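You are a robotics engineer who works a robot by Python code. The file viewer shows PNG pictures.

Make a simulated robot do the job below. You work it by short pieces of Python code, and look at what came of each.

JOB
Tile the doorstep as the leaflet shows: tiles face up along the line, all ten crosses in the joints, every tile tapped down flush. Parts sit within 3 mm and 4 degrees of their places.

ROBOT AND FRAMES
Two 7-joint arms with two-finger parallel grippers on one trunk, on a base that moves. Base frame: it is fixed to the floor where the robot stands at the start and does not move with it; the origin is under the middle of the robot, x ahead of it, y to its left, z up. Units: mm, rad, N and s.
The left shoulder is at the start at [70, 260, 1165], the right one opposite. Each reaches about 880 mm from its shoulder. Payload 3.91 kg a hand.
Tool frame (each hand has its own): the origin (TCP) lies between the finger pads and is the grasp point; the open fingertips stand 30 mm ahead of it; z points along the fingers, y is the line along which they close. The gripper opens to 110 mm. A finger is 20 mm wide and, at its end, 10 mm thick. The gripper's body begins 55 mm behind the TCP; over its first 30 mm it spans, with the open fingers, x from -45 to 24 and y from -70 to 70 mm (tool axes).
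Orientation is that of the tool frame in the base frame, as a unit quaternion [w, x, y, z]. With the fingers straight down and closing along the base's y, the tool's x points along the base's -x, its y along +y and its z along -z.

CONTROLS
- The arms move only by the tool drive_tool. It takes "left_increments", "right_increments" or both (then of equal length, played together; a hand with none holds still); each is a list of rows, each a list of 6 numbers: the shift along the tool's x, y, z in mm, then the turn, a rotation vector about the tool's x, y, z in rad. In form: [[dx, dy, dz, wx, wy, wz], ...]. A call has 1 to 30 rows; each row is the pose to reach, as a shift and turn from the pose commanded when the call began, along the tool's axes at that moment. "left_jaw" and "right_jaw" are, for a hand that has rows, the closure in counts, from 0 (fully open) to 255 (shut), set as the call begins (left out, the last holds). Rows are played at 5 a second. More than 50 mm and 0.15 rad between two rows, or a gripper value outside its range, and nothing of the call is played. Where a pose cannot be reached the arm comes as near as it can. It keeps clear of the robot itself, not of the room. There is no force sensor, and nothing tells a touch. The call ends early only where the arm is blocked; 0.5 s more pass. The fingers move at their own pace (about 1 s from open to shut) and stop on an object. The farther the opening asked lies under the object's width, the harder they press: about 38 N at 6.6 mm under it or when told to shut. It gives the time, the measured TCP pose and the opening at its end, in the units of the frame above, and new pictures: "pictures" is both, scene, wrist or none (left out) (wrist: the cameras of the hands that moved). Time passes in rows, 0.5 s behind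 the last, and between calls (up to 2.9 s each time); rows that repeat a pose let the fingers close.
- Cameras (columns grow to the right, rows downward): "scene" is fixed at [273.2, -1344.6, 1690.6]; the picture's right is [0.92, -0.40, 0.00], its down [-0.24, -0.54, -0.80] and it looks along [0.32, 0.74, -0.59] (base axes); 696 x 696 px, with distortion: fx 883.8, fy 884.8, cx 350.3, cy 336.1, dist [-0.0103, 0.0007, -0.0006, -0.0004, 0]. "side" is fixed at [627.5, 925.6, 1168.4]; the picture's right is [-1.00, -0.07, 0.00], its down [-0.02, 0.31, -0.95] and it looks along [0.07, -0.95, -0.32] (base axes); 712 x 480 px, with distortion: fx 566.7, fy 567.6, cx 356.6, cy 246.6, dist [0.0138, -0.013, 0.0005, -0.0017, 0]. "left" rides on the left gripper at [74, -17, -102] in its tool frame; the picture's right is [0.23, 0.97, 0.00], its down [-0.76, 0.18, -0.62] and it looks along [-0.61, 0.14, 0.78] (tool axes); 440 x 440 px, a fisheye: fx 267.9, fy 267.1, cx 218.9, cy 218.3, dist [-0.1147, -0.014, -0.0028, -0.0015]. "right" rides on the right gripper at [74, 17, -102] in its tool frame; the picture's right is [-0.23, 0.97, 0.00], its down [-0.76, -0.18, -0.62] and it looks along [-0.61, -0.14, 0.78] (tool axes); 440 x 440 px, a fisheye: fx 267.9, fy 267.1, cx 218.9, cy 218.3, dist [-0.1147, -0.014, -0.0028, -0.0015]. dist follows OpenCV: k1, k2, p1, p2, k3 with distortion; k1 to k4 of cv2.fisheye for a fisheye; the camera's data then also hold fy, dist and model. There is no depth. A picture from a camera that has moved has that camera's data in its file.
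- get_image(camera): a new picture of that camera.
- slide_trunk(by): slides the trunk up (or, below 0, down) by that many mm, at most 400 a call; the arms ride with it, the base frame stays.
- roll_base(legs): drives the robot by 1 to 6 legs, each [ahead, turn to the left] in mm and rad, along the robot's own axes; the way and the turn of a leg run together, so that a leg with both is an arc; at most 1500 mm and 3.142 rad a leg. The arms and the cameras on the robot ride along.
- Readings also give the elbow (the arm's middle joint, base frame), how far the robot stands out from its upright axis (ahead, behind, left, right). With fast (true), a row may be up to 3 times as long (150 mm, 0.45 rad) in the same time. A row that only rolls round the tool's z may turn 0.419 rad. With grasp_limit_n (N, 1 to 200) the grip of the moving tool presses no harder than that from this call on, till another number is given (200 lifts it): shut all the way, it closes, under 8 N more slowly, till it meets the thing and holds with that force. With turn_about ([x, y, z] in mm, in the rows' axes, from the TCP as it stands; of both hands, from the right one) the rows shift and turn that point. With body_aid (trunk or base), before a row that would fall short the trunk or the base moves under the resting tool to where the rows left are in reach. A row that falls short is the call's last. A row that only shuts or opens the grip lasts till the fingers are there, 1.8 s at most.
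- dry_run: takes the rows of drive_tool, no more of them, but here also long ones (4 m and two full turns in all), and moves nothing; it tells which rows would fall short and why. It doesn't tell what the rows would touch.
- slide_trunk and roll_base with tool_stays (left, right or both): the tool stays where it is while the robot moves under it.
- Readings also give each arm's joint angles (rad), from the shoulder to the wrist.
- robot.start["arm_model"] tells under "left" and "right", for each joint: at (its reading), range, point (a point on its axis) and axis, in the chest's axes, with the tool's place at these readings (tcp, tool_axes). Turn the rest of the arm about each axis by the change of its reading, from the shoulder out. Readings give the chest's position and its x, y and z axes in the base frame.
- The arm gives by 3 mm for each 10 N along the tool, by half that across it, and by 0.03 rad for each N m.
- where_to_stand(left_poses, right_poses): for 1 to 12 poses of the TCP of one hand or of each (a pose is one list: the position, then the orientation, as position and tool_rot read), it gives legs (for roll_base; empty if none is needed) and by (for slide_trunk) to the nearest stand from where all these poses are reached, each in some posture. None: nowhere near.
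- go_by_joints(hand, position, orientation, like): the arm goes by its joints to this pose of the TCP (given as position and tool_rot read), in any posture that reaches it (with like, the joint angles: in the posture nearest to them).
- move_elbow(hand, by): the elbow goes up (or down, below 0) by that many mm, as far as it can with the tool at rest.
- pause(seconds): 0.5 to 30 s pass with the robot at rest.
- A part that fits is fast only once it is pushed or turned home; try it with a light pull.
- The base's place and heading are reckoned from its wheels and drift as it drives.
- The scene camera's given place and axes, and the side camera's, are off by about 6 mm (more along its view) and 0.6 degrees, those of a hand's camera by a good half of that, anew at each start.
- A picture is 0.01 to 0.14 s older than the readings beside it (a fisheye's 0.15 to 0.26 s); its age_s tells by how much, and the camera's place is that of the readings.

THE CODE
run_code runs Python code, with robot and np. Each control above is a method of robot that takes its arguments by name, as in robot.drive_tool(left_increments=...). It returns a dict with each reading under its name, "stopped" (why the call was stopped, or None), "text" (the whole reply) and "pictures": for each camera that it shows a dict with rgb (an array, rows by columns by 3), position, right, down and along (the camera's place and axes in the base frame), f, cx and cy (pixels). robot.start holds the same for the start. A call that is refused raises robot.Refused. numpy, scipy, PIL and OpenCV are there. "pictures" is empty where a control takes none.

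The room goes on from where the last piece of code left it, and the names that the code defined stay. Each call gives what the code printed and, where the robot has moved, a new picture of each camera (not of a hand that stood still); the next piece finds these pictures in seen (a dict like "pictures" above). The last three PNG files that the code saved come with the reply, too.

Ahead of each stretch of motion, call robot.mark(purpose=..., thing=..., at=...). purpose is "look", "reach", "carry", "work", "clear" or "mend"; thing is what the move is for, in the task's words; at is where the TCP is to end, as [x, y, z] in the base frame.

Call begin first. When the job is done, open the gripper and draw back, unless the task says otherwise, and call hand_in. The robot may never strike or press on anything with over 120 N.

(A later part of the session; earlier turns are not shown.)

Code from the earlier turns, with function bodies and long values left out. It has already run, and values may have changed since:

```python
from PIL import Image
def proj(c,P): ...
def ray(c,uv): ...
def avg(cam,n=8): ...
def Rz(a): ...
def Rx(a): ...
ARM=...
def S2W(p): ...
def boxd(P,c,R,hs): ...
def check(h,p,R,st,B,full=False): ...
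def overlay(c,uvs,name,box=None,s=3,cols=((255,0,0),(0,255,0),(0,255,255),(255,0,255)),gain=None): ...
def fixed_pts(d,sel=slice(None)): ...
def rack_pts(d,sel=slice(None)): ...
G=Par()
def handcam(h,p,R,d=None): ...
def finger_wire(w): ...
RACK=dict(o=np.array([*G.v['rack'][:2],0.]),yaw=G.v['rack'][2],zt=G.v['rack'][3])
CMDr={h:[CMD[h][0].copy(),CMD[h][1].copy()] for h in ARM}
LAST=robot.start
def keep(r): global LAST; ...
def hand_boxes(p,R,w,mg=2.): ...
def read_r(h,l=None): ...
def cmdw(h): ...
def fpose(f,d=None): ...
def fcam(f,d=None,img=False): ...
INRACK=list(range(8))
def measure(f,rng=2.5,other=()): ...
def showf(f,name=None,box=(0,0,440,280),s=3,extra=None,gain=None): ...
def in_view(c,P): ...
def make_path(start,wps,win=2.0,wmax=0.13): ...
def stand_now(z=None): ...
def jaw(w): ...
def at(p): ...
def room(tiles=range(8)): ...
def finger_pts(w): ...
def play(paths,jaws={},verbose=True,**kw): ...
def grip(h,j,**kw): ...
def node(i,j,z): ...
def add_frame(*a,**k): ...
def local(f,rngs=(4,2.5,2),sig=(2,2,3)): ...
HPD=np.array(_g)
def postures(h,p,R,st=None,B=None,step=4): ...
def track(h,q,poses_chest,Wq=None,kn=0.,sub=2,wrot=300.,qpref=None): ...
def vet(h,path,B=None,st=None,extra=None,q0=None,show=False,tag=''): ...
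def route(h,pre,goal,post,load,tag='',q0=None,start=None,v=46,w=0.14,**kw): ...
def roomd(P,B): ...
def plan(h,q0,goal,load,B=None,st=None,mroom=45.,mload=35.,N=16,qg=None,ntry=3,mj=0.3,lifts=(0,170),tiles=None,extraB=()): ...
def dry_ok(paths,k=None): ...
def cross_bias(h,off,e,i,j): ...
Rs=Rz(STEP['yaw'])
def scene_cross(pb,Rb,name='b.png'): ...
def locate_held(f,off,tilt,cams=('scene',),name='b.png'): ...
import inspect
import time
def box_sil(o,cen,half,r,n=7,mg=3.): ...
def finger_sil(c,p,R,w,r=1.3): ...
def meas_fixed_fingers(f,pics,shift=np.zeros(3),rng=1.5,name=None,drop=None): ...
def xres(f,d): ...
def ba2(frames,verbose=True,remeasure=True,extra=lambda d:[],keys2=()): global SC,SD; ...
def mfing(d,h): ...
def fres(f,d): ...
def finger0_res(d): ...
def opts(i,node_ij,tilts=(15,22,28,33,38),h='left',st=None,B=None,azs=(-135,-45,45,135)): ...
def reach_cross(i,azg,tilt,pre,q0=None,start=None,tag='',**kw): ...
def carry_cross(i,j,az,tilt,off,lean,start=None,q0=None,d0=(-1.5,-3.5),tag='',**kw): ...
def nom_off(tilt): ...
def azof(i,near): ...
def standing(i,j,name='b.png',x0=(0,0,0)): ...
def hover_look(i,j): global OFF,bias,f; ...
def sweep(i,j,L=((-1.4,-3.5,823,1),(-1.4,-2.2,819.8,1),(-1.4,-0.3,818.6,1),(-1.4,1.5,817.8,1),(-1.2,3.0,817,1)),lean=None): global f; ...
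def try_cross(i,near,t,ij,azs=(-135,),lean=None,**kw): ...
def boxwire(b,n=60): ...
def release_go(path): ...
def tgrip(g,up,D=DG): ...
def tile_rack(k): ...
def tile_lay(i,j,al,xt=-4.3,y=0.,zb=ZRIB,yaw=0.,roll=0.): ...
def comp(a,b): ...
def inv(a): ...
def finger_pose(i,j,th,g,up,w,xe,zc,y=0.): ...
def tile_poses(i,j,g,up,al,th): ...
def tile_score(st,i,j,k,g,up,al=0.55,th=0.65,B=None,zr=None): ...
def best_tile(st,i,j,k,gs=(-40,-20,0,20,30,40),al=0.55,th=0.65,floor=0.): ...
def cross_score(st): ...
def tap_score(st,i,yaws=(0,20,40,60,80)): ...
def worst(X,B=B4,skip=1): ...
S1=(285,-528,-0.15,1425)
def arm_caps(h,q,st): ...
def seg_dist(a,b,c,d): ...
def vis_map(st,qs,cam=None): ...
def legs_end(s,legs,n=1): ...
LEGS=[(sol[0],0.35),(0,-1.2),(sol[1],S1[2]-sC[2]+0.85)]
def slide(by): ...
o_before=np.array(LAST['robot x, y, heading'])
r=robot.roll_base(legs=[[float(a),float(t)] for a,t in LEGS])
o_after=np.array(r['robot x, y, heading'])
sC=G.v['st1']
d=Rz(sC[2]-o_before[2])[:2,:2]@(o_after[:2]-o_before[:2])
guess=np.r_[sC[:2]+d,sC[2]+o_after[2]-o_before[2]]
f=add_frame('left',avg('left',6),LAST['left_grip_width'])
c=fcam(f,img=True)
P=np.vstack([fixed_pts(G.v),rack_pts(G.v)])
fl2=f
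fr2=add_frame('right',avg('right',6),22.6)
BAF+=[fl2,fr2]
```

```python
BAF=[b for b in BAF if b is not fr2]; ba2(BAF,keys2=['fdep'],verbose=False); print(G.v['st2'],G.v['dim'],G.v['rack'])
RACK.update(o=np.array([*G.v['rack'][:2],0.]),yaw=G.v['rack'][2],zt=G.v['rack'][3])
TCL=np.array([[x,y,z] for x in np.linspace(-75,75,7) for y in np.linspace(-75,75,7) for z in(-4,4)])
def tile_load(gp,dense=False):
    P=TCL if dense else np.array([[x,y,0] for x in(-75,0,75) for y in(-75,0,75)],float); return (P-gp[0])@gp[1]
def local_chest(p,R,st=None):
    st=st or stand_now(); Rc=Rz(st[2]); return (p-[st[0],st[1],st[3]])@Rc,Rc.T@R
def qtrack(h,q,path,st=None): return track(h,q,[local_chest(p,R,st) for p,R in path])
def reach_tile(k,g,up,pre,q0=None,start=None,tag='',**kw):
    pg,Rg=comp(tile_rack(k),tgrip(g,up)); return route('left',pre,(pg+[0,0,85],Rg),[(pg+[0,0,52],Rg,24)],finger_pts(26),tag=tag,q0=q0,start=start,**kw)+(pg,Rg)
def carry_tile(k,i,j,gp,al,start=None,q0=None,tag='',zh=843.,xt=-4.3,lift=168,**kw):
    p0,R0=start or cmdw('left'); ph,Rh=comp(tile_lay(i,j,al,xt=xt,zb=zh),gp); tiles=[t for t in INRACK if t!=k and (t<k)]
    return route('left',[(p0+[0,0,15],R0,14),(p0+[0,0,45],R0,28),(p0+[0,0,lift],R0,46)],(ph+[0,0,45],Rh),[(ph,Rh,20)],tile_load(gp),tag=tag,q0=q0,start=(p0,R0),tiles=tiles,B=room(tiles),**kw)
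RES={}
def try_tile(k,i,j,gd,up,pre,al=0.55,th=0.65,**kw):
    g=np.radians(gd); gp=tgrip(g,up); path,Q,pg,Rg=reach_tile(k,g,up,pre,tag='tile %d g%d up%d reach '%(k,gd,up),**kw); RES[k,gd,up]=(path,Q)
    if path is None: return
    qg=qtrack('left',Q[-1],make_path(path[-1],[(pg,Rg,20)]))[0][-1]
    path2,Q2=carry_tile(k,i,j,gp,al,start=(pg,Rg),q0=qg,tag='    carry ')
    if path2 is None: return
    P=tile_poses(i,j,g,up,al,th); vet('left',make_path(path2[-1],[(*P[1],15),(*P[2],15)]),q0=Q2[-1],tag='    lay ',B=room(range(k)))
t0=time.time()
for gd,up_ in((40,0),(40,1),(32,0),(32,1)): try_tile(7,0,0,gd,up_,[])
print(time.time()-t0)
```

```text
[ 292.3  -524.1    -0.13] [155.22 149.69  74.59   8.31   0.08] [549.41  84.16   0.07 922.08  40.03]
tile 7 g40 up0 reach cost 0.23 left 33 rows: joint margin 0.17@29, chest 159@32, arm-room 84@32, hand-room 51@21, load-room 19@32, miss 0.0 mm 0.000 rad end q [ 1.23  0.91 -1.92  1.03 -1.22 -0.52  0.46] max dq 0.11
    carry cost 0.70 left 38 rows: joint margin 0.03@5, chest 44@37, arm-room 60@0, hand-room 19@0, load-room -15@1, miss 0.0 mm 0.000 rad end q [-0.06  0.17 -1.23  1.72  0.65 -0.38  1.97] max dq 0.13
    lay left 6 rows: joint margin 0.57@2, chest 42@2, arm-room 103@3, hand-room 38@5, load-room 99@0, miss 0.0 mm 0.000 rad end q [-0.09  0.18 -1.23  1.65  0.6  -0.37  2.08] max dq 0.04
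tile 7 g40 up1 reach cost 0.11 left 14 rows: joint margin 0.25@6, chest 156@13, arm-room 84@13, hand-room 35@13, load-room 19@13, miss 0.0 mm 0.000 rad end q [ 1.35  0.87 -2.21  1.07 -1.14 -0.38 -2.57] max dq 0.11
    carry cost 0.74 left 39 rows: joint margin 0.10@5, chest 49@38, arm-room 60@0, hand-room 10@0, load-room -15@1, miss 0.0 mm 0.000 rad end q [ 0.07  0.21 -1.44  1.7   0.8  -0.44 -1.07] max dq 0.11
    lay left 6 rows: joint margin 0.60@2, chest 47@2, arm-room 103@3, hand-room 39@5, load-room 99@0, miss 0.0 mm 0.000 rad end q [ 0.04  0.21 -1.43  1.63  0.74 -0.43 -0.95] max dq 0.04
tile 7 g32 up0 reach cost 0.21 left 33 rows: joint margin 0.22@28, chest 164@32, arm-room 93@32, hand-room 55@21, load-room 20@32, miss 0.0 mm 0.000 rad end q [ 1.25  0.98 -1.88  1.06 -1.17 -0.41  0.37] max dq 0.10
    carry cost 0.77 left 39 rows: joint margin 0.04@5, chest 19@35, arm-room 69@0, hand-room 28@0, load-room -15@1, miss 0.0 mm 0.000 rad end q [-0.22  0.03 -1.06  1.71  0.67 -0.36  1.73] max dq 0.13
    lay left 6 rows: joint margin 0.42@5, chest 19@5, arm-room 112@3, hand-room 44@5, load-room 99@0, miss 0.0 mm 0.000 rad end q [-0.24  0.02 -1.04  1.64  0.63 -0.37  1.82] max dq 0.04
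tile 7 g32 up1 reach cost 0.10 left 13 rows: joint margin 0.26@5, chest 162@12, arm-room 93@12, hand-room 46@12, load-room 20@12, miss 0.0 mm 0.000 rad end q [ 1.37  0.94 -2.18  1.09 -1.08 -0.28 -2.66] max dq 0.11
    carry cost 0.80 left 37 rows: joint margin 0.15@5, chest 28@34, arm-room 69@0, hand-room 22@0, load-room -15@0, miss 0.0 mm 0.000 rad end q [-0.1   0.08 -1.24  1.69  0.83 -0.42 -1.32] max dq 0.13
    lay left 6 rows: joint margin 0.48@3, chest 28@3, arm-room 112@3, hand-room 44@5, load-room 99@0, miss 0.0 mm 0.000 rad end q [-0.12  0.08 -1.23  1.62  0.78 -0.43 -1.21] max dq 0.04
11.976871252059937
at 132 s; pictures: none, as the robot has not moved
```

```python
def sketch(p,R,w,tile,i,j,s=2):
    c=handcam('left',p,R,G.v['mleft']); U,V=np.meshgrid(np.arange(0,440,1/s),np.arange(0,300,1/s)); D=ray(c,np.c_[U.ravel(),V.ravel()]); o=c['position']; img=np.full((len(D),3),30.); dep=np.full(len(D),1e9)
    def box(b,col):
        cc,Rb,h=b; oo=(o-cc)@Rb; d=D@Rb; d[np.abs(d)<1e-9]=1e-9; t1=(-h-oo)/d; t2=(h-oo)/d; tn=np.minimum(t1,t2); ax=tn.argmax(1); tn=tn.max(1); tf=np.maximum(t1,t2).min(1); k=(tn<tf)&(tn>0)&(tn<dep)
        dep[k]=tn[k]; img[k]=np.array(col)*np.array([.6,.8,1])[ax[k]][:,None]
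    box(room([])[1][:2]+(room([])[1][2]-[0,0,7],),(110,105,90))
    for jj in range(5): box((S2W([40,155.2*(jj-.5),816.5]),Rs,np.array([37,75,4])),(220,220,215))
    for ii in(0,1): box((S2W([-155.2*(ii+.5),-77.6,816.5]),Rs,np.array([75,75,4])),(220,220,215))
    for jj in range(5):
        for hh in([16,2.3,3],[2.3,16,3],[7.4,2.3,13],[2.3,7.4,13]): box((node(i,jj,812+hh[2]),Rs,np.array(hh)),(250,190,20))
    box((tile[0],tile[1],np.array([75,75,4.])),(150,200,255))
    for b in hand_boxes(p,R,w,0): box(b,(120,125,135))
    return img.reshape(*U.shape,3).astype(np.uint8)
ims=[]
for gd in(38,20):
    row=[]
    for up_ in(0,1):
        T=tile_lay(0,0,0.55,zb=840); p,R=comp(T,tgrip(np.radians(gd),up_)); row.append(sketch(p,R,8,T,0,0))
    ims.append(np.hstack(row))
Image.fromarray(np.vstack(ims)).save('a.png')
```

```text
at 132 s; pictures: a.png
```

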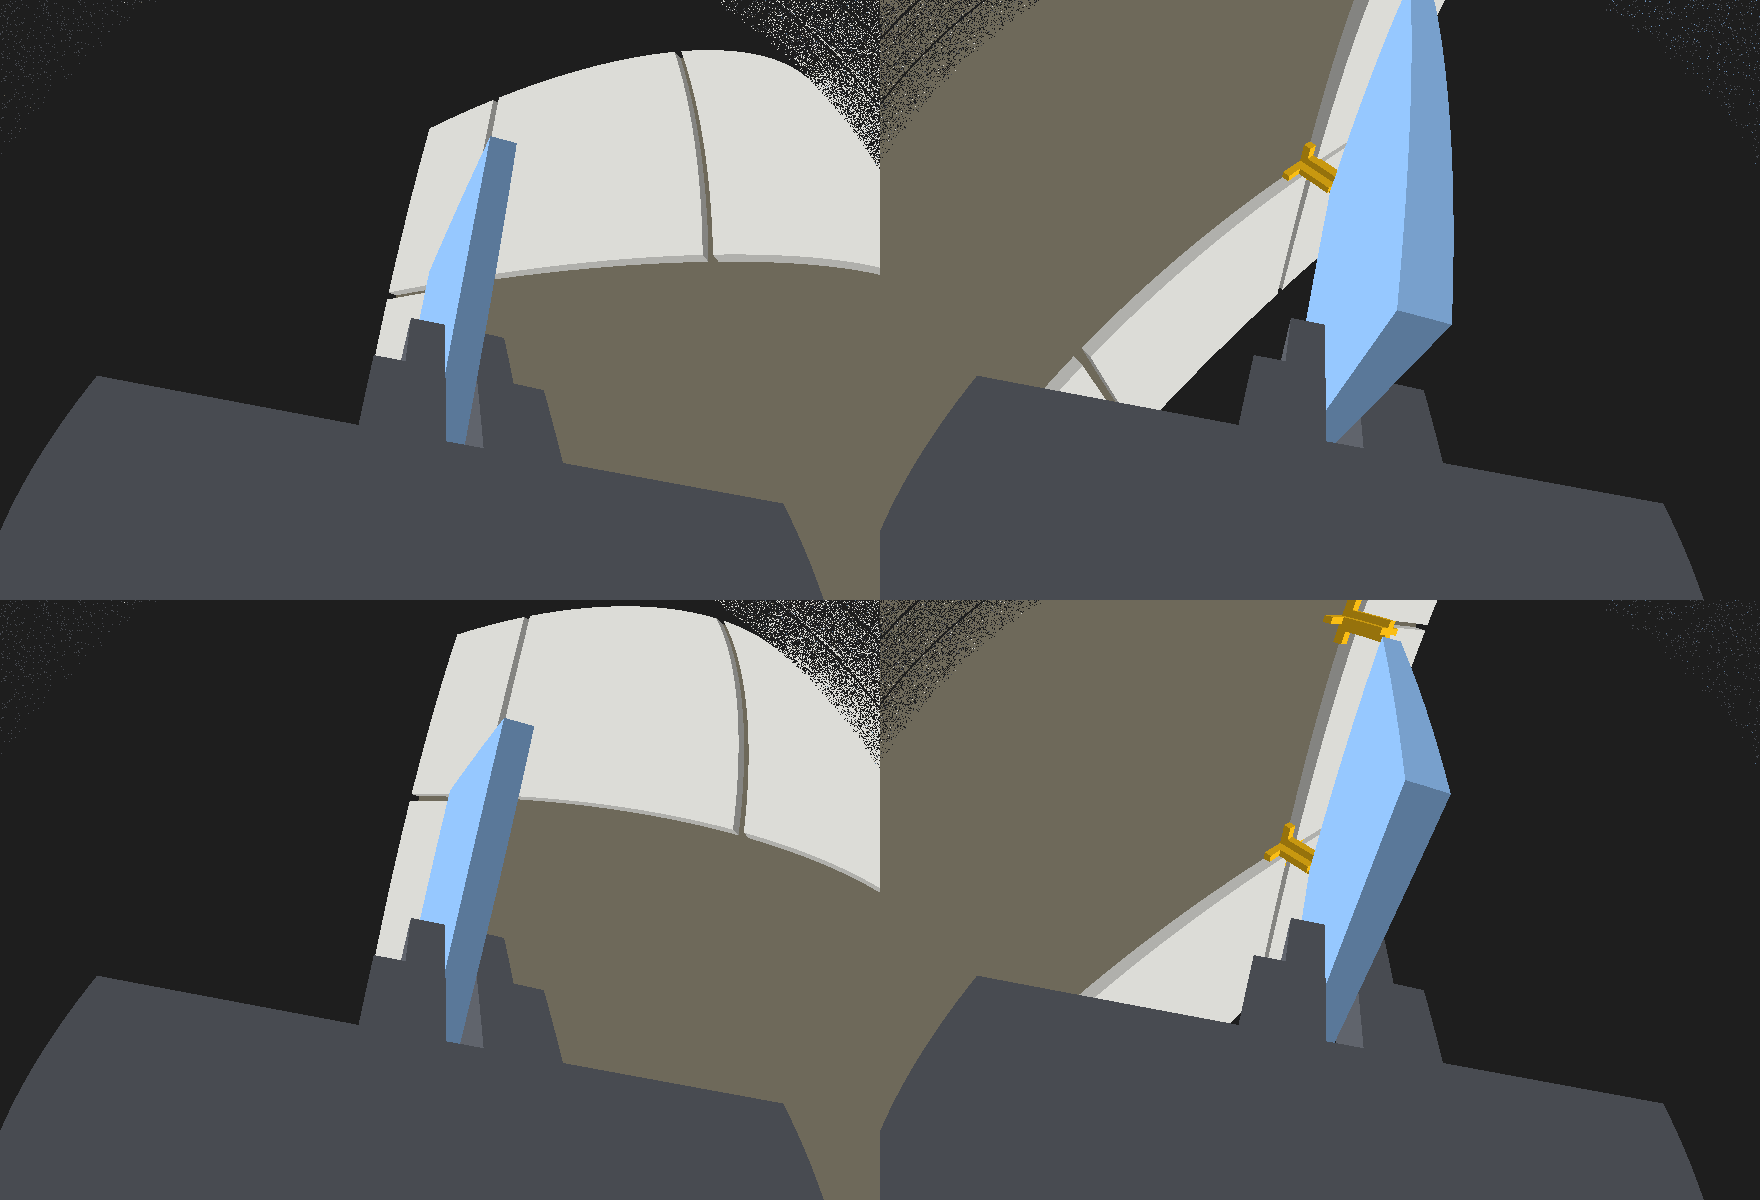

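```python
B8=room(range(8)); nm8=['table','bed','rack']+['tile%d'%k for k in range(8)]+['leaf','plinth','prop','wall','slab']
for gd in(40,36):
    pg,Rg=comp(tile_rack(7),tgrip(np.radians(gd),1)); X=HPD@Rg.T+pg; d=np.array([boxd(X,*b) for b in B8]); 
    print(gd,pg,[(nm8[k],round(d[k].min()),HPD[d[k].argmin()].tolist()) for k in np.argsort(d.min(1))[:4]])
    X=finger_pts(26)@Rg.T+pg; print([(nm8[k],round(boxd(X,*B8[k]).min(),1)) for k in(9,10)])
print(HPD.min(0),HPD.max(0))
```

```text
40 [829.4   96.23 917.06] [('leaf', 9, [110.0, -38.0, -108.0]), ('tile7', 21, [24.0, 0.0, -55.0]), ('tile6', 21, [24.0, 41.25, -55.0]), ('tile5', 30, [24.0, 55.0, -55.0])]
[('tile6', np.float64(5.2)), ('tile7', np.float64(8.8))]
36 [829.39  96.3  918.35] [('leaf', 15, [110.0, -38.0, -108.0]), ('tile6', 26, [24.0, 41.25, -55.0]), ('tile7', 26, [24.0, 0.0, -55.0]), ('tile5', 34, [24.0, 55.0, -55.0])]
[('tile6', np.float64(5.2)), ('tile7', np.float64(8.8))]
[ -45.  -55. -137.] [110.  55. -55.]
at 132 s; pictures: none, as the robot has not moved
```

```python
def carry_tile(k,i,j,gp,al,start=None,q0=None,tag='',zh=843.,xt=-4.3,lift=168,**kw):
    p0,R0=start or cmdw('left'); ph,Rh=comp(tile_lay(i,j,al,xt=xt,zb=zh),gp); tiles=[t for t in INRACK if t!=k]
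    return route('left',[(p0+[0,0,15],R0,14),(p0+[0,0,45],R0,28),(p0+[0,0,lift],R0,46)],(ph+[0,0,45],Rh),[(ph,Rh,20)],tile_load(gp),tag=tag,q0=q0,start=(p0,R0),tiles=tiles,B=room(tiles),**kw)
for k,gd in((4,40),(5,40),(6,40)): try_tile(k,0,0,gd,1,[])
```

```text
tile 4 g40 up1 reach cost 0.11 left 14 rows: joint margin 0.17@10, chest 170@0, arm-room 150@13, hand-room 73@13, load-room 19@13, miss 0.0 mm 0.000 rad end q [ 1.35  1.11 -2.21  1.58 -1.23 -0.63 -2.29] max dq 0.08
    carry cost 0.76 left 37 rows: joint margin 0.01@4, chest 50@36, arm-room 108@0, hand-room 25@0, load-room -15@1, miss 0.0 mm 0.000 rad end q [ 0.21  0.22 -1.66  1.68  0.96 -0.51 -0.97] max dq 0.25
    lay left 6 rows: joint margin 0.51@0, chest 49@2, arm-room 100@3, hand-room 39@5, load-room 99@0, miss 0.0 mm 0.000 rad end q [ 0.18  0.22 -1.65  1.62  0.89 -0.51 -0.84] max dq 0.04
tile 5 g40 up1 reach cost 0.10 left 14 rows: joint margin 0.20@10, chest 170@0, arm-room 150@13, hand-room 73@13, load-room 19@13, miss 0.0 mm 0.000 rad end q [ 1.36  1.04 -2.21  1.43 -1.21 -0.55 -2.38] max dq 0.07
    carry cost 0.75 left 36 rows: joint margin 0.01@5, chest 50@35, arm-room 108@0, hand-room 25@0, load-room -15@0, miss 0.0 mm 0.000 rad end q [ 0.21  0.22 -1.66  1.68  0.97 -0.51 -0.97] max dq 0.15
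    lay left 6 rows: joint margin 0.51@0, chest 49@2, arm-room 99@3, hand-room 39@5, load-room 99@0, miss 0.0 mm 0.000 rad end q [ 0.18  0.22 -1.66  1.62  0.89 -0.51 -0.84] max dq 0.04
tile 6 g40 up1 reach cost 0.10 left 13 rows: joint margin 0.23@9, chest 164@12, arm-room 119@12, hand-room 68@12, load-room 19@12, miss 0.0 mm 0.000 rad end q [ 1.36  0.96 -2.21  1.27 -1.17 -0.47 -2.47] max dq 0.10
    carry cost 0.77 left 37 rows: joint margin 0.03@5, chest 50@36, arm-room 95@0, hand-room 25@0, load-room -15@0, miss 0.0 mm 0.000 rad end q [ 0.11  0.21 -1.5   1.7   0.85 -0.46 -1.04] max dq 0.13
    lay left 6 rows: joint margin 0.61@2, chest 48@2, arm-room 103@3, hand-room 39@5, load-room 99@0, miss 0.0 mm 0.000 rad end q [ 0.08  0.22 -1.5   1.63  0.79 -0.45 -0.92] max dq 0.04
at 132 s; pictures: none, as the robot has not moved
```

```python
def lift_wps(p0,R0,dy=0,rot=0,lift=168):
    Rk=Rz(RACK['yaw']); Rr=Rk@Rx(rot)@Rk.T
    return [(p0+[0,0,15],R0,14),(p0+[0,0,50],R0,28),(p0+Rk@[0,dy,lift+55*abs(np.sin(rot))],Rr@R0,46)]
for k in(6,4):
    g=np.radians(40); gp=tgrip(g,1); path,Q=RES[k,40,1]; pg,Rg=comp(tile_rack(k),gp); qg=qtrack('left',Q[-1],make_path(path[-1],[(pg,Rg,20)]))[0][-1]; print(k,qg)
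    for dy,rot in((0,0),(-80,0),(-140,0),(0,0.3),(-80,0.3),(-140,0.3),(0,-0.3)):
        vet('left',make_path((pg,Rg),lift_wps(pg,Rg,dy,rot)),B=room([t for t in range(8) if t!=k]),extra=tile_load(gp,True),q0=qg,tag='dy %d rot %.1f '%(dy,rot))
```

```text
6 [ 1.22  0.87 -2.21  1.11 -1.05 -0.43 -2.5 ]
dy 0 rot 0.0 left 7 rows: joint margin 0.01@6, chest 156@0, arm-room 94@0, hand-room 25@0, load-room -15@0, miss 0.0 mm 0.000 rad end q [ 1.67  1.09 -2.21  1.51 -1.46 -0.48 -2.42] max dq 0.11
dy -80 rot 0.0 left 8 rows: joint margin 0.02@7, chest 156@0, arm-room 94@0, hand-room 24@0, load-room -17@1, miss 0.0 mm 0.000 rad end q [ 1.76  0.88 -2.43  1.67 -1.45 -0.33 -2.1 ] max dq 0.15
dy -140 rot 0.0 left 9 rows: joint margin 0.01@8, chest 146@8, arm-room 94@0, hand-room 24@0, load-room -17@1, miss 0.0 mm 0.000 rad end q [ 1.77  0.72 -2.46  1.74 -1.46 -0.24 -1.91] max dq 0.16
dy 0 rot 0.3 left 8 rows: joint margin 0.02@5, chest 156@0, arm-room 94@0, hand-room 24@0, load-room -18@1, miss 17.9 mm 0.043 rad end q [ 1.69  0.87 -2.52  1.46 -1.45 -0.49 -2.2 ] max dq 0.20
dy -80 rot 0.3 left 8 rows: joint margin 0.01@5, chest 152@7, arm-room 94@0, hand-room 25@0, load-room -15@1, miss 49.1 mm 0.145 rad end q [ 1.64  0.79 -2.43  1.48 -1.45 -0.43 -2.13] max dq 0.22
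dy -140 rot 0.3 left 9 rows: joint margin 0.02@4, chest 139@8, arm-room 94@0, hand-room 24@0, load-room -16@1, miss 45.2 mm 0.192 rad end q [ 1.69  0.63 -2.52  1.58 -1.43 -0.27 -1.95] max dq 0.33
dy 0 rot -0.3 left 8 rows: joint margin 0.07@7, chest 156@0, arm-room 94@0, hand-room 24@0, load-room -18@1, miss 0.0 mm 0.000 rad end q [ 1.75  1.24 -2.1   1.48 -1.39 -0.27 -2.69] max dq 0.12
4 [ 1.22  1.02 -2.23  1.43 -1.09 -0.6  -2.33]
dy 0 rot 0.0 left 7 rows: joint margin 0.01@4, chest 169@0, arm-room 108@0, hand-room 25@0, load-room -15@0, miss 0.0 mm 0.000 rad end q [ 1.88  1.18 -2.52  1.84 -1.45 -0.52 -2.19] max dq 0.27
dy -80 rot 0.0 left 8 rows: joint margin 0.02@6, chest 166@7, arm-room 107@0, hand-room 24@0, load-room -17@1, miss 11.6 mm 0.032 rad end q [ 1.82  0.96 -2.54  1.96 -1.43 -0.41 -1.9 ] max dq 0.18
dy -140 rot 0.0 left 9 rows: joint margin 0.01@6, chest 150@8, arm-room 107@0, hand-room 24@0, load-room -17@1, miss 4.4 mm 0.018 rad end q [ 1.8   0.77 -2.55  2.05 -1.46 -0.3  -1.65] max dq 0.26
dy 0 rot 0.3 left 8 rows: joint margin 0.08@4, chest 169@0, arm-room 107@0, hand-room 24@0, load-room -18@1, miss 61.9 mm 0.145 rad end q [ 1.66  1.12 -2.45  1.66 -1.39 -0.69 -2.24] max dq 0.23
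dy -80 rot 0.3 left 8 rows: joint margin 0.02@4, chest 161@7, arm-room 108@0, hand-room 25@0, load-room -15@1, miss 67.5 mm 0.201 rad end q [ 1.66  0.9  -2.49  1.75 -1.45 -0.48 -1.96] max dq 0.28
dy -140 rot 0.3 left 9 rows: joint margin 0.04@4, chest 152@8, arm-room 108@0, hand-room 24@0, load-room -16@1, miss 76.1 mm 0.294 rad end q [ 1.66  0.78 -2.46  1.79 -1.42 -0.37 -1.85] max dq 0.26
dy 0 rot -0.3 left 8 rows: joint margin 0.01@7, chest 169@0, arm-room 107@0, hand-room 24@0, load-room -18@1, miss 0.0 mm 0.000 rad end q [ 1.96  1.43 -2.28  1.8  -1.45 -0.36 -2.55] max dq 0.22
at 132 s; pictures: none, as the robot has not moved
```

```python
def lift_wps(p0,R0,dy=-175,rot=0,lift=100,dz2=15):
    Rk=Rz(RACK['yaw']); Rr=Rk@Rx(rot)@Rk.T
    return [(p0+[0,0,15],R0,14),(p0+[0,0,50],R0,28),(p0+Rk@[0,-10,lift],R0,40),(p0+Rk@[0,dy,lift+dz2+55*abs(np.sin(rot))],Rr@R0,46)]
for k in(6,5,4):
    g=np.radians(40); gp=tgrip(g,1); path,Q=RES[k,40,1]; pg,Rg=comp(tile_rack(k),gp); qg=qtrack('left',Q[-1],make_path(path[-1],[(pg,Rg,20)]))[0][-1]; print(k,qg,'best margin at lift 100/168:',[round(check('left',pg+[0,0,z],Rg,stand_now(),B8),2) for z in(0,100,168)])
    for dy,rot in((-175,0),(-175,-0.25),(-175,-0.5)):
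        vet('left',make_path((pg,Rg),lift_wps(pg,Rg,dy,rot)),B=room([t for t in range(8) if t!=k]),extra=tile_load(gp,True),q0=qg,tag='dy %d rot %.1f '%(dy,rot))
pg,Rg=comp(tile_rack(6),gp); postures('left',pg+[0,0,168],Rg,step=2)
```

```text
6 [ 1.22  0.87 -2.21  1.11 -1.05 -0.43 -2.5 ] best margin at lift 100/168: [np.float64(0.59), np.float64(0.45), np.float64(0.44)]
dy -175 rot 0.0 left 10 rows: joint margin 0.01@9, chest 139@9, arm-room 94@0, hand-room 24@0, load-room -17@1, miss 0.0 mm 0.000 rad end q [ 1.59  0.64 -2.37  1.64 -1.45 -0.27 -1.86] max dq 0.16
dy -175 rot -0.2 left 10 rows: joint margin 0.01@9, chest 156@0, arm-room 94@0, hand-room 24@0, load-room -17@1, miss 0.0 mm 0.000 rad end q [ 1.57  0.89 -2.08  1.7  -1.46 -0.3  -2.07] max dq 0.09
dy -175 rot -0.5 left 10 rows: joint margin 0.10@6, chest 156@0, arm-room 94@0, hand-room 24@0, load-room -16@1, miss 0.0 mm 0.000 rad end q [ 1.59  1.05 -1.98  1.73 -1.33 -0.18 -2.26] max dq 0.10
5 [ 1.23  0.95 -2.22  1.28 -1.07 -0.52 -2.41] best margin at lift 100/168: [np.float64(0.52), np.float64(0.43), np.float64(0.43)]
dy -175 rot 0.0 left 10 rows: joint margin 0.01@8, chest 140@9, arm-room 107@0, hand-room 24@0, load-room -17@1, miss 0.0 mm 0.000 rad end q [ 1.61  0.65 -2.42  1.81 -1.45 -0.3  -1.7 ] max dq 0.16
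dy -175 rot -0.2 left 10 rows: joint margin 0.01@9, chest 162@9, arm-room 107@0, hand-room 24@0, load-room -17@1, miss 0.0 mm 0.000 rad end q [ 1.6   0.92 -2.14  1.88 -1.46 -0.33 -1.93] max dq 0.10
dy -175 rot -0.5 left 10 rows: joint margin 0.07@6, chest 163@0, arm-room 107@0, hand-room 24@0, load-room -16@1, miss 0.0 mm 0.000 rad end q [ 1.6   1.12 -1.99  1.9  -1.35 -0.23 -2.17] max dq 0.10
4 [ 1.22  1.02 -2.23  1.43 -1.09 -0.6  -2.33] best margin at lift 100/168: [np.float64(0.47), np.float64(0.42), np.float64(0.44)]
dy -175 rot 0.0 left 10 rows: joint margin 0.01@9, chest 141@9, arm-room 107@0, hand-room 24@0, load-room -17@1, miss 0.0 mm 0.000 rad end q [ 1.62  0.66 -2.47  1.97 -1.46 -0.33 -1.55] max dq 0.19
dy -175 rot -0.2 left 10 rows: joint margin 0.01@8, chest 164@9, arm-room 107@0, hand-room 24@0, load-room -17@1, miss 0.0 mm 0.000 rad end q [ 1.62  0.95 -2.21  2.04 -1.46 -0.36 -1.8 ] max dq 0.11
dy -175 rot -0.5 left 10 rows: joint margin 0.04@5, chest 169@0, arm-room 108@0, hand-room 24@0, load-room -16@1, miss 0.0 mm 0.000 rad end q [ 1.6   1.18 -2.01  2.05 -1.37 -0.28 -2.07] max dq 0.10
[ 0.32  0.53  0.57  1.6  -1.02 -2.01  2.  ] elbow [ 544.  -87. 1123.] mg 0.00 chest 119 room 151
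[ 0.28  0.56  0.52  1.62 -0.88 -1.98  1.92] elbow [ 533.  -78. 1125.] mg 0.03 chest 123 room 149
[ 0.24  0.59  0.46  1.64 -0.73 -1.96  1.84] elbow [ 524.  -69. 1127.] mg 0.05 chest 127 room 148
[ 0.21  0.62  0.4   1.65 -0.58 -1.94  1.77] elbow [ 516.  -60. 1130.] mg 0.06 chest 130 room 149
[ 0.19  0.65  0.35  1.66 -0.44 -1.93  1.69] elbow [ 509.  -51. 1134.] mg 0.08 chest 134 room 151
[ 0.17  0.68  0.29  1.67 -0.29 -1.92  1.61] elbow [ 504.  -42. 1139.] mg 0.08 chest 137 room 155
[ 0.15  0.71  0.23  1.68 -0.15 -1.92  1.54] elbow [ 500.  -34. 1144.] mg 0.09 chest 141 room 160
[ 0.14  0.75  0.17  1.68  0.   -1.92  1.46] elbow [ 497.  -26. 1151.] mg 0.09 chest 144 room 165
[ 0.14  0.78  0.1   1.68  0.15 -1.92  1.38] elbow [ 496.  -18. 1158.] mg 0.09 chest 148 room 171
[ 0.14  0.81  0.03  1.67  0.29 -1.92  1.31] elbow [ 497.  -10. 1166.] mg 0.08 chest 151 room 178
[ 0.15  0.85 -0.05  1.66  0.44 -1.93  1.23] elbow [ 499.   -3. 1174.] mg 0.08 chest 154 room 179
[ 0.17  0.88 -0.13  1.65  0.58 -1.94  1.15] elbow [ 502.    3. 1183.] mg 0.06 chest 158 room 179
[ 0.19  0.92 -0.23  1.64  0.73 -1.96  1.07] elbow [ 507.    9. 1193.] mg 0.05 chest 161 room 179
[ 0.23  0.95 -0.33  1.62  0.88 -1.98  1.  ] elbow [ 513.   15. 1203.] mg 0.03 chest 163 room 179
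[ 0.27  0.99 -0.44  1.6   1.02 -2.01  0.92] elbow [ 520.   20. 1215.] mg 0.00 chest 166 room 179
[ 1.75  1.05 -2.37  1.53 -1.39 -0.42 -2.39] elbow [ 642.   13. 1434.] mg 0.08 chest 172 room 179
[ 1.82  0.26  2.52  1.68 -0.15  0.03 -1.76] elbow [ 763. -208. 1481.] mg 0.04 chest 111 room 179
[ 1.76  0.19  2.4   1.68  0.    0.04 -1.68] elbow [ 769. -232. 1464.] mg 0.17 chest 105 room 179
[ 1.69  0.12  2.28  1.68  0.15  0.03 -1.6 ] elbow [ 773. -254. 1442.] mg 0.29 chest 100 room 179
[ 1.62  0.07  2.15  1.67  0.29  0.02 -1.53] elbow [ 775. -273. 1418.] mg 0.42 chest 95 room 179
[ 1.53  0.02  2.01  1.66  0.44  0.   -1.45] elbow [ 773. -288. 1391.] mg 0.42 chest 90 room 179
[ 1.44 -0.01  1.88  1.65  0.58 -0.03 -1.37] elbow [ 770. -298. 1361.] mg 0.39 chest 86 room 179
[ 1.35 -0.03  1.73  1.64  0.73 -0.07 -1.3 ] elbow [ 763. -305. 1330.] mg 0.37 chest 82 room 179
[ 1.25 -0.04  1.58  1.62  0.88 -0.13 -1.22] elbow [ 754. -306. 1298.] mg 0.36 chest 78 room 179
[ 1.15 -0.03  1.42  1.6   1.02 -0.19 -1.15] elbow [ 742. -302. 1267.] mg 0.37 chest 75 room 179
[ 1.04 -0.01  1.26  1.57  1.17 -0.27 -1.07] elbow [ 728. -293. 1236.] mg 0.30 chest 73 room 179
[ 0.94  0.03  1.09  1.54  1.31 -0.37 -1.  ] elbow [ 711. -277. 1208.] mg 0.15 chest 72 room 179
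[ 0.85  0.09  0.92  1.51  1.46 -0.48 -0.94] elbow [ 694. -256. 1184.] mg 0.01 chest 74 room 179
at 132 s; pictures: none, as the robot has not moved
```

```python
def lift_wps(p0,R0,rot=-0.55,dy=-30,lift=172):
    Rk=Rz(RACK['yaw']); Rr=lambda a:Rk@Rx(a)@Rk.T@R0; dip=lambda a:max(0,122*np.cos(a)+75*abs(np.sin(a))-122)
    return [(p0+[0,0,15],R0,14),(p0+[0,0,48],R0,28),(p0+Rk@[0,0,110],Rr(rot*0.5),40),(p0+Rk@[0,dy,lift+dip(rot)],Rr(rot),46)]
def carry_tile(k,i,j,gp,al,start=None,q0=None,tag='',zh=843.,xt=-4.3,rot=None,**kw):
    p0,R0=start or cmdw('left'); ph,Rh=comp(tile_lay(i,j,al,xt=xt,zb=zh),gp); tiles=[t for t in INRACK if t!=k]
    if rot is None: rot=-0.85*max(0,np.arctan2(-gp[1][1,2],gp[1][0,2]))
    return route('left',lift_wps(p0,R0,rot),(ph+[0,0,45],Rh),[(ph,Rh,20)],tile_load(gp),tag=tag,q0=q0,start=(p0,R0),tiles=tiles,B=room(tiles),**kw)
for k,gd in((6,40),(5,40)): try_tile(k,0,0,gd,1,[])
k=6; gp=tgrip(np.radians(40),1); path,Q=RES[k,40,1]; pg,Rg=comp(tile_rack(k),gp); qg=qtrack('left',Q[-1],make_path(path[-1],[(pg,Rg,20)]))[0][-1]
path2,Q2=carry_tile(k,0,0,gp,0.55,start=(pg,Rg),q0=qg); _,o=vet('left',path2,B=room([t for t in range(8) if t!=k]),extra=tile_load(gp,True),q0=qg)
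for (p,R),q,oo in zip(path2,Q2,o):
    T=comp((p,R),inv(gp)); print(p.round(),'tile x',T[1][:,0],'n',T[1][:,2],'q',q,oo[:5].round(2))
```

```text
tile 6 g40 up1 reach cost 0.10 left 13 rows: joint margin 0.23@9, chest 164@12, arm-room 119@12, hand-room 68@12, load-room 19@12, miss 0.0 mm 0.000 rad end q [ 1.36  0.96 -2.21  1.27 -1.17 -0.47 -2.47] max dq 0.10
    carry cost 0.60 left 37 rows: joint margin 0.16@7, chest 49@36, arm-room 95@0, hand-room 25@0, load-room -15@0, miss 0.0 mm 0.000 rad end q [ 0.09  0.21 -1.47  1.7   0.83 -0.45 -1.06] max dq 0.13
    lay left 6 rows: joint margin 0.61@2, chest 48@2, arm-room 103@3, hand-room 39@5, load-room 99@0, miss 0.0 mm 0.000 rad end q [ 0.06  0.21 -1.47  1.63  0.77 -0.44 -0.94] max dq 0.04
tile 5 g40 up1 reach cost 0.10 left 14 rows: joint margin 0.20@10, chest 170@0, arm-room 150@13, hand-room 73@13, load-room 19@13, miss 0.0 mm 0.000 rad end q [ 1.36  1.04 -2.21  1.43 -1.21 -0.55 -2.38] max dq 0.07
    carry cost 0.60 left 38 rows: joint margin 0.12@7, chest 50@37, arm-room 108@0, hand-room 25@0, load-room -15@1, miss 0.0 mm 0.000 rad end q [ 0.12  0.22 -1.52  1.7   0.87 -0.46 -1.03] max dq 0.13
    lay left 6 rows: joint margin 0.60@0, chest 49@2, arm-room 103@3, hand-room 39@5, load-room 99@0, miss 0.0 mm 0.000 rad end q [ 0.09  0.22 -1.52  1.63  0.8  -0.46 -0.91] max dq 0.04
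cost 0.60 left 37 rows: joint margin 0.16@7, chest 49@36, arm-room 95@0, hand-room 25@0, load-room -15@0, miss 0.0 mm 0.000 rad end q [ 0.09  0.21 -1.47  1.7   0.83 -0.45 -1.06] max dq 0.13
left 37 rows: joint margin 0.16@7, chest 49@36, arm-room 95@0, hand-room 25@0, load-room -15@0, miss 0.0 mm 0.000 rad end q [ 0.09  0.21 -1.47  1.7   0.83 -0.45 -1.06] max dq 0.13
[790.  94. 921.] tile x [-0. -0. -1.] n [-1.   -0.07  0.  ] q [ 1.23  0.88 -2.21  1.12 -1.06 -0.43 -2.5 ] [  0.35 156.27  94.52  24.81 -14.67]
[790.  94. 934.] tile x [-0. -0. -1.] n [-1.   -0.07  0.  ] q [ 1.27  0.9  -2.21  1.16 -1.09 -0.44 -2.49] [  0.35 158.61 101.07  37.98 -14.16]
[790.  94. 957.] tile x [ 0.   -0.02 -1.  ] n [-1.   -0.07  0.  ] q [ 1.33  0.95 -2.21  1.24 -1.13 -0.45 -2.49] [  0.33 163.07 113.68  62.24   8.28]
[790.  94. 984.] tile x [ 0.01 -0.09 -1.  ] n [-1.   -0.07  0.  ] q [ 1.42  1.03 -2.19  1.32 -1.16 -0.42 -2.54] [  0.31 169.87 131.68  83.53  29.22]
[ 790.   93. 1012.] tile x [ 0.02 -0.22 -0.98] n [-1.   -0.07  0.  ] q [ 1.51  1.13 -2.15  1.38 -1.17 -0.33 -2.63] [  0.3  176.83 152.68 105.32  31.8 ]
[ 790.   87. 1042.] tile x [ 0.02 -0.34 -0.94] n [-1.   -0.07  0.  ] q [ 1.6   1.2  -2.11  1.41 -1.21 -0.23 -2.7 ] [  0.26 182.04 176.77 124.37  31.8 ]
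[ 791.   75. 1077.] tile x [ 0.03 -0.46 -0.89] n [-1.   -0.07 -0.  ] q [ 1.7   1.26 -2.07  1.44 -1.28 -0.12 -2.76] [  0.18 185.68 205.77 139.19  31.77]
[ 794.   55. 1096.] tile x [ 0.04 -0.55 -0.83] n [-1.   -0.07 -0.01] q [ 1.74  1.29 -2.03  1.47 -1.31 -0.03 -2.77] [  0.16 187.17 221.06 143.06  29.1 ]
[ 801.   23. 1085.] tile x [ 0.06 -0.62 -0.79] n [-1.   -0.06 -0.03] q [ 1.7   1.28 -2.01  1.52 -1.24  0.01 -2.72] [  0.23 186.75 210.91 130.73  29.88]
[ 806.  -15. 1064.] tile x [ 0.08 -0.67 -0.74] n [-1.   -0.06 -0.05] q [ 1.63  1.26 -2.    1.57 -1.13  0.03 -2.64] [  0.33 185.45 194.39 118.99  44.13]
[ 807.  -55. 1044.] tile x [ 0.09 -0.72 -0.68] n [-1.   -0.06 -0.06] q [ 1.57  1.24 -1.99  1.63 -1.03  0.04 -2.57] [  0.43 184.04 183.59 109.58  36.13]
[ 806.  -96. 1027.] tile x [ 0.1  -0.78 -0.62] n [-0.99 -0.08 -0.07] q [ 1.5   1.22 -1.98  1.68 -0.93  0.05 -2.49] [  0.51 182.44 176.46 104.05  32.44]
[ 803. -138. 1012.] tile x [ 0.12 -0.83 -0.55] n [-0.99 -0.11 -0.07] q [ 1.44  1.19 -1.96  1.72 -0.82  0.05 -2.42] [  0.59 180.55 172.56 100.68  31.49]
[ 799. -181.  999.] tile x [ 0.16 -0.87 -0.47] n [-0.99 -0.15 -0.06] q [ 1.36  1.16 -1.94  1.76 -0.71  0.04 -2.33] [  0.62 178.3  170.52  97.2   31.67]
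[ 795. -224.  988.] tile x [ 0.21 -0.9  -0.38] n [-0.98 -0.2  -0.05] q [ 1.29  1.12 -1.92  1.79 -0.58  0.01 -2.25] [  0.65 175.55 169.83  89.15  32.53]
[ 790. -268.  978.] tile x [ 0.27 -0.92 -0.29] n [-0.96 -0.28 -0.01] q [ 1.2   1.08 -1.9   1.81 -0.46 -0.02 -2.16] [  0.67 172.18 170.86  86.47  34.9 ]
[ 783. -308.  969.] tile x [ 0.34 -0.92 -0.2 ] n [-0.94 -0.35  0.04] q [ 1.12  1.04 -1.87  1.83 -0.33 -0.06 -2.07] [  0.68 168.2  168.16  90.97  38.69]
[ 775. -345.  961.] tile x [ 0.41 -0.9  -0.12] n [-0.9  -0.43  0.1 ] q [ 1.04  0.99 -1.84  1.85 -0.22 -0.1  -1.99] [  0.67 163.71 167.56  98.21  41.73]
[ 766. -378.  956.] tile x [ 0.49 -0.87 -0.05] n [-0.85 -0.49  0.18] q [ 0.96  0.94 -1.82  1.85 -0.11 -0.14 -1.92] [  0.66 158.77 171.3  104.62  45.52]
[ 757. -408.  952.] tile x [ 0.57 -0.82 -0.  ] n [-0.79 -0.55  0.27] q [ 0.88  0.9  -1.79  1.86 -0.02 -0.18 -1.85] [  0.65 153.43 178.8  114.24  50.42]
[ 747. -435.  949.] tile x [ 0.64 -0.77  0.04] n [-0.72 -0.59  0.36] q [ 0.81  0.85 -1.77  1.86  0.08 -0.22 -1.79] [  0.65 147.6  187.   119.37  50.09]
[ 738. -459.  948.] tile x [ 0.71 -0.7   0.06] n [-0.65 -0.61  0.45] q [ 0.74  0.8  -1.74  1.87  0.16 -0.26 -1.73] [  0.65 141.41 177.02 113.06  51.72]
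[ 729. -481.  947.] tile x [ 0.77 -0.63  0.07] n [-0.56 -0.62  0.55] q [ 0.67  0.76 -1.72  1.87  0.24 -0.29 -1.67] [  0.65 134.93 168.95 106.34  55.25]
[ 719. -501.  948.] tile x [ 0.83 -0.56  0.06] n [-0.46 -0.62  0.63] q [ 0.61  0.71 -1.69  1.87  0.31 -0.33 -1.62] [  0.65 128.03 162.45 101.19  60.33]
[ 710. -520.  948.] tile x [ 0.88 -0.48  0.04] n [-0.36 -0.6   0.71] q [ 0.55  0.66 -1.67  1.87  0.39 -0.36 -1.57] [  0.65 120.83 157.6   97.72  66.84]
[ 700. -536.  950.] tile x [ 0.92 -0.4   0.01] n [-0.26 -0.57  0.78] q [ 0.49  0.61 -1.64  1.87  0.45 -0.39 -1.52] [  0.65 113.33 154.28  95.88  74.49]
[ 690. -552.  952.] tile x [ 0.95 -0.32 -0.04] n [-0.15 -0.52  0.84] q [ 0.43  0.56 -1.62  1.87  0.52 -0.41 -1.47] [  0.65 105.69 152.41  95.65  77.56]
[ 681. -566.  954.] tile x [ 0.96 -0.25 -0.09] n [-0.04 -0.47  0.88] q [ 0.38  0.51 -1.59  1.87  0.58 -0.44 -1.43] [  0.65  98.05 148.26  96.99  78.43]
[ 671. -579.  956.] tile x [ 0.97 -0.18 -0.15] n [ 0.07 -0.4   0.92] q [ 0.33  0.46 -1.57  1.86  0.64 -0.46 -1.39] [  0.65  90.16 145.96  99.73  78.46]
[ 662. -590.  958.] tile x [ 0.97 -0.12 -0.22] n [ 0.18 -0.32  0.93] q [ 0.27  0.41 -1.55  1.86  0.69 -0.48 -1.35] [  0.65  82.11 145.58 103.87  77.61]
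[ 652. -601.  960.] tile x [ 0.95 -0.06 -0.3 ] n [ 0.28 -0.23  0.93] q [ 0.22  0.36 -1.52  1.86  0.75 -0.5  -1.3 ] [  0.65  73.82 146.98 107.62  75.98]
[ 642. -611.  963.] tile x [ 0.93 -0.01 -0.38] n [ 0.37 -0.14  0.92] q [ 0.17  0.31 -1.5   1.86  0.8  -0.52 -1.26] [  0.65  65.33 150.15 108.71  73.45]
[ 632. -620.  965.] tile x [ 0.89  0.03 -0.46] n [ 0.46 -0.04  0.89] q [ 0.13  0.26 -1.48  1.86  0.85 -0.54 -1.22] [  0.62  56.78 154.8  110.75  69.98]
[ 625. -626.  959.] tile x [ 0.86  0.05 -0.51] n [0.51 0.02 0.86] q [ 0.1   0.22 -1.47  1.83  0.87 -0.53 -1.17] [  0.6   51.24 151.62 105.63  60.51]
[ 623. -628.  943.] tile x [ 0.85  0.06 -0.52] n [0.52 0.04 0.85] q [ 0.09  0.22 -1.47  1.78  0.85 -0.5  -1.12] [  0.61  49.96 139.89  89.23  43.  ]
[ 623. -628.  927.] tile x [ 0.85  0.06 -0.52] n [0.52 0.04 0.85] q [ 0.09  0.21 -1.47  1.72  0.83 -0.46 -1.07] [  0.61  49.54 127.5   73.92  27.69]
[ 623. -628.  922.] tile x [ 0.85  0.06 -0.52] n [0.52 0.04 0.85] q [ 0.09  0.21 -1.47  1.7   0.83 -0.45 -1.06] [  0.61  49.3  123.23  68.61  22.37]
at 132 s; pictures: none, as the robot has not moved
```

```python
src=inspect.getsource(plan)
src=src.replace("tiles=None,extraB=()):","tiles=None,extraB=(),xfeat=None):").replace("        e=np.c_[(p-pl)/3,","        if xfeat is not None: a=np.hstack([a,xfeat(p@Rc.T+pc,Rc@R)])\n        e=np.c_[(p-pl)/3,")
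exec(src,globals()); PLAN_SRC=src
def carry_tile(k,i,j,gp,al,start=None,q0=None,tag='',zh=843.,xt=-4.3,rot=None,**kw):
    p0,R0=start or cmdw('left'); ph,Rh=comp(tile_lay(i,j,al,xt=xt,zb=zh),gp); tiles=[t for t in INRACK if t!=k]
    if rot is None: rot=-0.75*max(0,np.arctan2(-gp[1][1,2],gp[1][0,2]))
    xf=lambda p,R:(3*np.maximum(0,np.abs(R[:,2,:]@gp[1][1])-0.48))[:,None]
    path,Q=route('left',lift_wps(p0,R0,rot),(ph+[0,0,45],Rh),[(ph,Rh,20)],tile_load(gp),tag=tag,q0=q0,start=(p0,R0),tiles=tiles,B=room(tiles),xfeat=xf,**kw)
    if path: print('      twist share %.2f, tile-room after the slot %.0f'%(max(abs(R[2]@gp[1][1]) for p,R in path),min(roomd(tile_load(gp,True)@R.T+p,room(tiles)).min() for p,R in path[4:])))
    return path,Q
path2,Q2=carry_tile(k,0,0,gp,0.55,start=(pg,Rg),q0=qg); _,o=vet('left',path2,B=room([t for t in range(8) if t!=k]),extra=tile_load(gp,True),q0=qg)
for (p,R),q,oo in list(zip(path2,Q2,o))[6::2]:
    T=comp((p,R),inv(gp)); print(p.round(),'tile x',T[1][:,0],'n',T[1][:,2],'q',q,oo[:5].round(2))
```

```text
cost 0.82 left 36 rows: joint margin 0.12@7, chest 46@35, arm-room 94@0, hand-room 25@0, load-room -15@1, miss 0.0 mm 0.000 rad end q [-0.02  0.19 -1.3   1.71  0.7  -0.4  -1.14] max dq 0.20
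      twist share 0.51, tile-room after the slot 22
left 36 rows: joint margin 0.12@7, chest 46@35, arm-room 94@0, hand-room 25@0, load-room -15@1, miss 0.0 mm 0.000 rad end q [-0.02  0.19 -1.3   1.71  0.7  -0.4  -1.14] max dq 0.20
[ 791.   71. 1084.] tile x [ 0.03 -0.43 -0.9 ] n [-1.   -0.07 -0.  ] q [ 1.71  1.25 -2.07  1.47 -1.32 -0.15 -2.72] [  0.15 185.08 207.04 139.06  31.55]
[ 801.   12. 1080.] tile x [ 0.07 -0.5  -0.86] n [-0.99 -0.16  0.01] q [ 1.68  1.19 -2.03  1.54 -1.33 -0.08 -2.51] [  0.14 181.11 196.79 120.94  31.32]
[ 789.  -58. 1041.] tile x [ 0.12 -0.49 -0.86] n [-0.93 -0.37  0.08] q [ 1.56  1.07 -2.01  1.6  -1.32 -0.04 -2.11] [  0.15 172.3  167.82 107.49  53.3 ]
[ 765. -127. 1023.] tile x [ 0.16 -0.51 -0.85] n [-0.8  -0.56  0.19] q [ 1.48  0.98 -1.95  1.64 -1.32  0.08 -1.76] [  0.15 165.63 158.15  98.84  37.43]
[ 746. -206. 1013.] tile x [ 0.18 -0.57 -0.8 ] n [-0.64 -0.69  0.34] q [ 1.4   0.92 -1.87  1.69 -1.25  0.21 -1.48] [  0.21 160.39 154.37  93.4   34.26]
[ 729. -292.  999.] tile x [ 0.22 -0.67 -0.71] n [-0.49 -0.71  0.51] q [ 1.27  0.87 -1.77  1.72 -1.09  0.28 -1.26] [  0.38 155.4  152.74  92.56  33.42]
[ 713. -376.  980.] tile x [ 0.3  -0.76 -0.57] n [-0.38 -0.65  0.66] q [ 1.1   0.83 -1.68  1.75 -0.85  0.27 -1.13] [  0.62 149.17 155.89  91.56  33.49]
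[ 699. -453.  962.] tile x [ 0.44 -0.8  -0.4 ] n [-0.3  -0.56  0.78] q [ 0.9   0.77 -1.6   1.77 -0.57  0.17 -1.09] [  0.75 140.3  156.09  96.74  39.81]
[ 688. -516.  953.] tile x [ 0.61 -0.75 -0.26] n [-0.22 -0.47  0.85] q [ 0.71  0.7  -1.54  1.78 -0.28  0.03 -1.11] [  0.73 128.64 175.19 107.98  55.04]
[ 677. -563.  953.] tile x [ 0.77 -0.62 -0.17] n [-0.11 -0.4   0.91] q [ 0.52  0.61 -1.48  1.8  -0.02 -0.11 -1.14] [  0.71 114.29 153.28  98.51  72.97]
[ 665. -594.  958.] tile x [ 0.88 -0.44 -0.18] n [ 0.04 -0.31  0.95] q [ 0.35  0.51 -1.43  1.82  0.22 -0.24 -1.18] [  0.7   98.45 145.    99.49  85.7 ]
[ 653. -613.  963.] tile x [ 0.93 -0.24 -0.26] n [ 0.21 -0.21  0.95] q [ 0.21  0.4  -1.38  1.84  0.43 -0.35 -1.21] [  0.68  81.18 143.84 104.77  88.65]
[ 638. -623.  966.] tile x [ 0.92 -0.07 -0.39] n [ 0.39 -0.09  0.92] q [ 0.08  0.29 -1.34  1.86  0.61 -0.44 -1.24] [  0.66  62.55 149.9  108.57  80.73]
[ 625. -627.  959.] tile x [ 0.86  0.05 -0.51] n [0.51 0.03 0.86] q [-0.02  0.2  -1.3   1.84  0.73 -0.49 -1.23] [  0.6   47.43 148.96 104.73  60.01]
[ 623. -628.  927.] tile x [ 0.85  0.06 -0.52] n [0.52 0.04 0.85] q [-0.02  0.19 -1.3   1.73  0.71 -0.41 -1.15] [  0.59  45.99 130.74  73.66  27.43]
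at 132 s; pictures: none, as the robot has not moved
```

```python
K,GD=6,40; path,Q=RES[K,GD,1]; dry_ok({'left':path})
robot.mark(purpose='reach',thing='tile',at=at(path[-1][0]))
r=play({'left':path},{'left':jaw(25)})
f=add_frame('left',avg('left',6),LAST['left_grip_width']); local(f,(5,3,2)); 
c=fcam(f,img=True); p,R=fpose(f); showf(f,'a.png',(0,0,440,300),3,extra=finger_wire(f['w'])@R.T+p)
```

```text
dry: every row is in reach
left t 135.2 err [-0.65  0.58 -1.53] mrad [2.47 4.46 0.93] w 25.2 q [1.356, 0.956, -2.21, 1.267, -1.173, -0.469, -2.466] chest z 1417.4
local [-2.82  0.99 -0.  ] [2.98 4.82 4.11] sd [0.07 0.25 0.12] rms 0.46 n 191
at 135 s; pictures: scene, left, side, a.png
```

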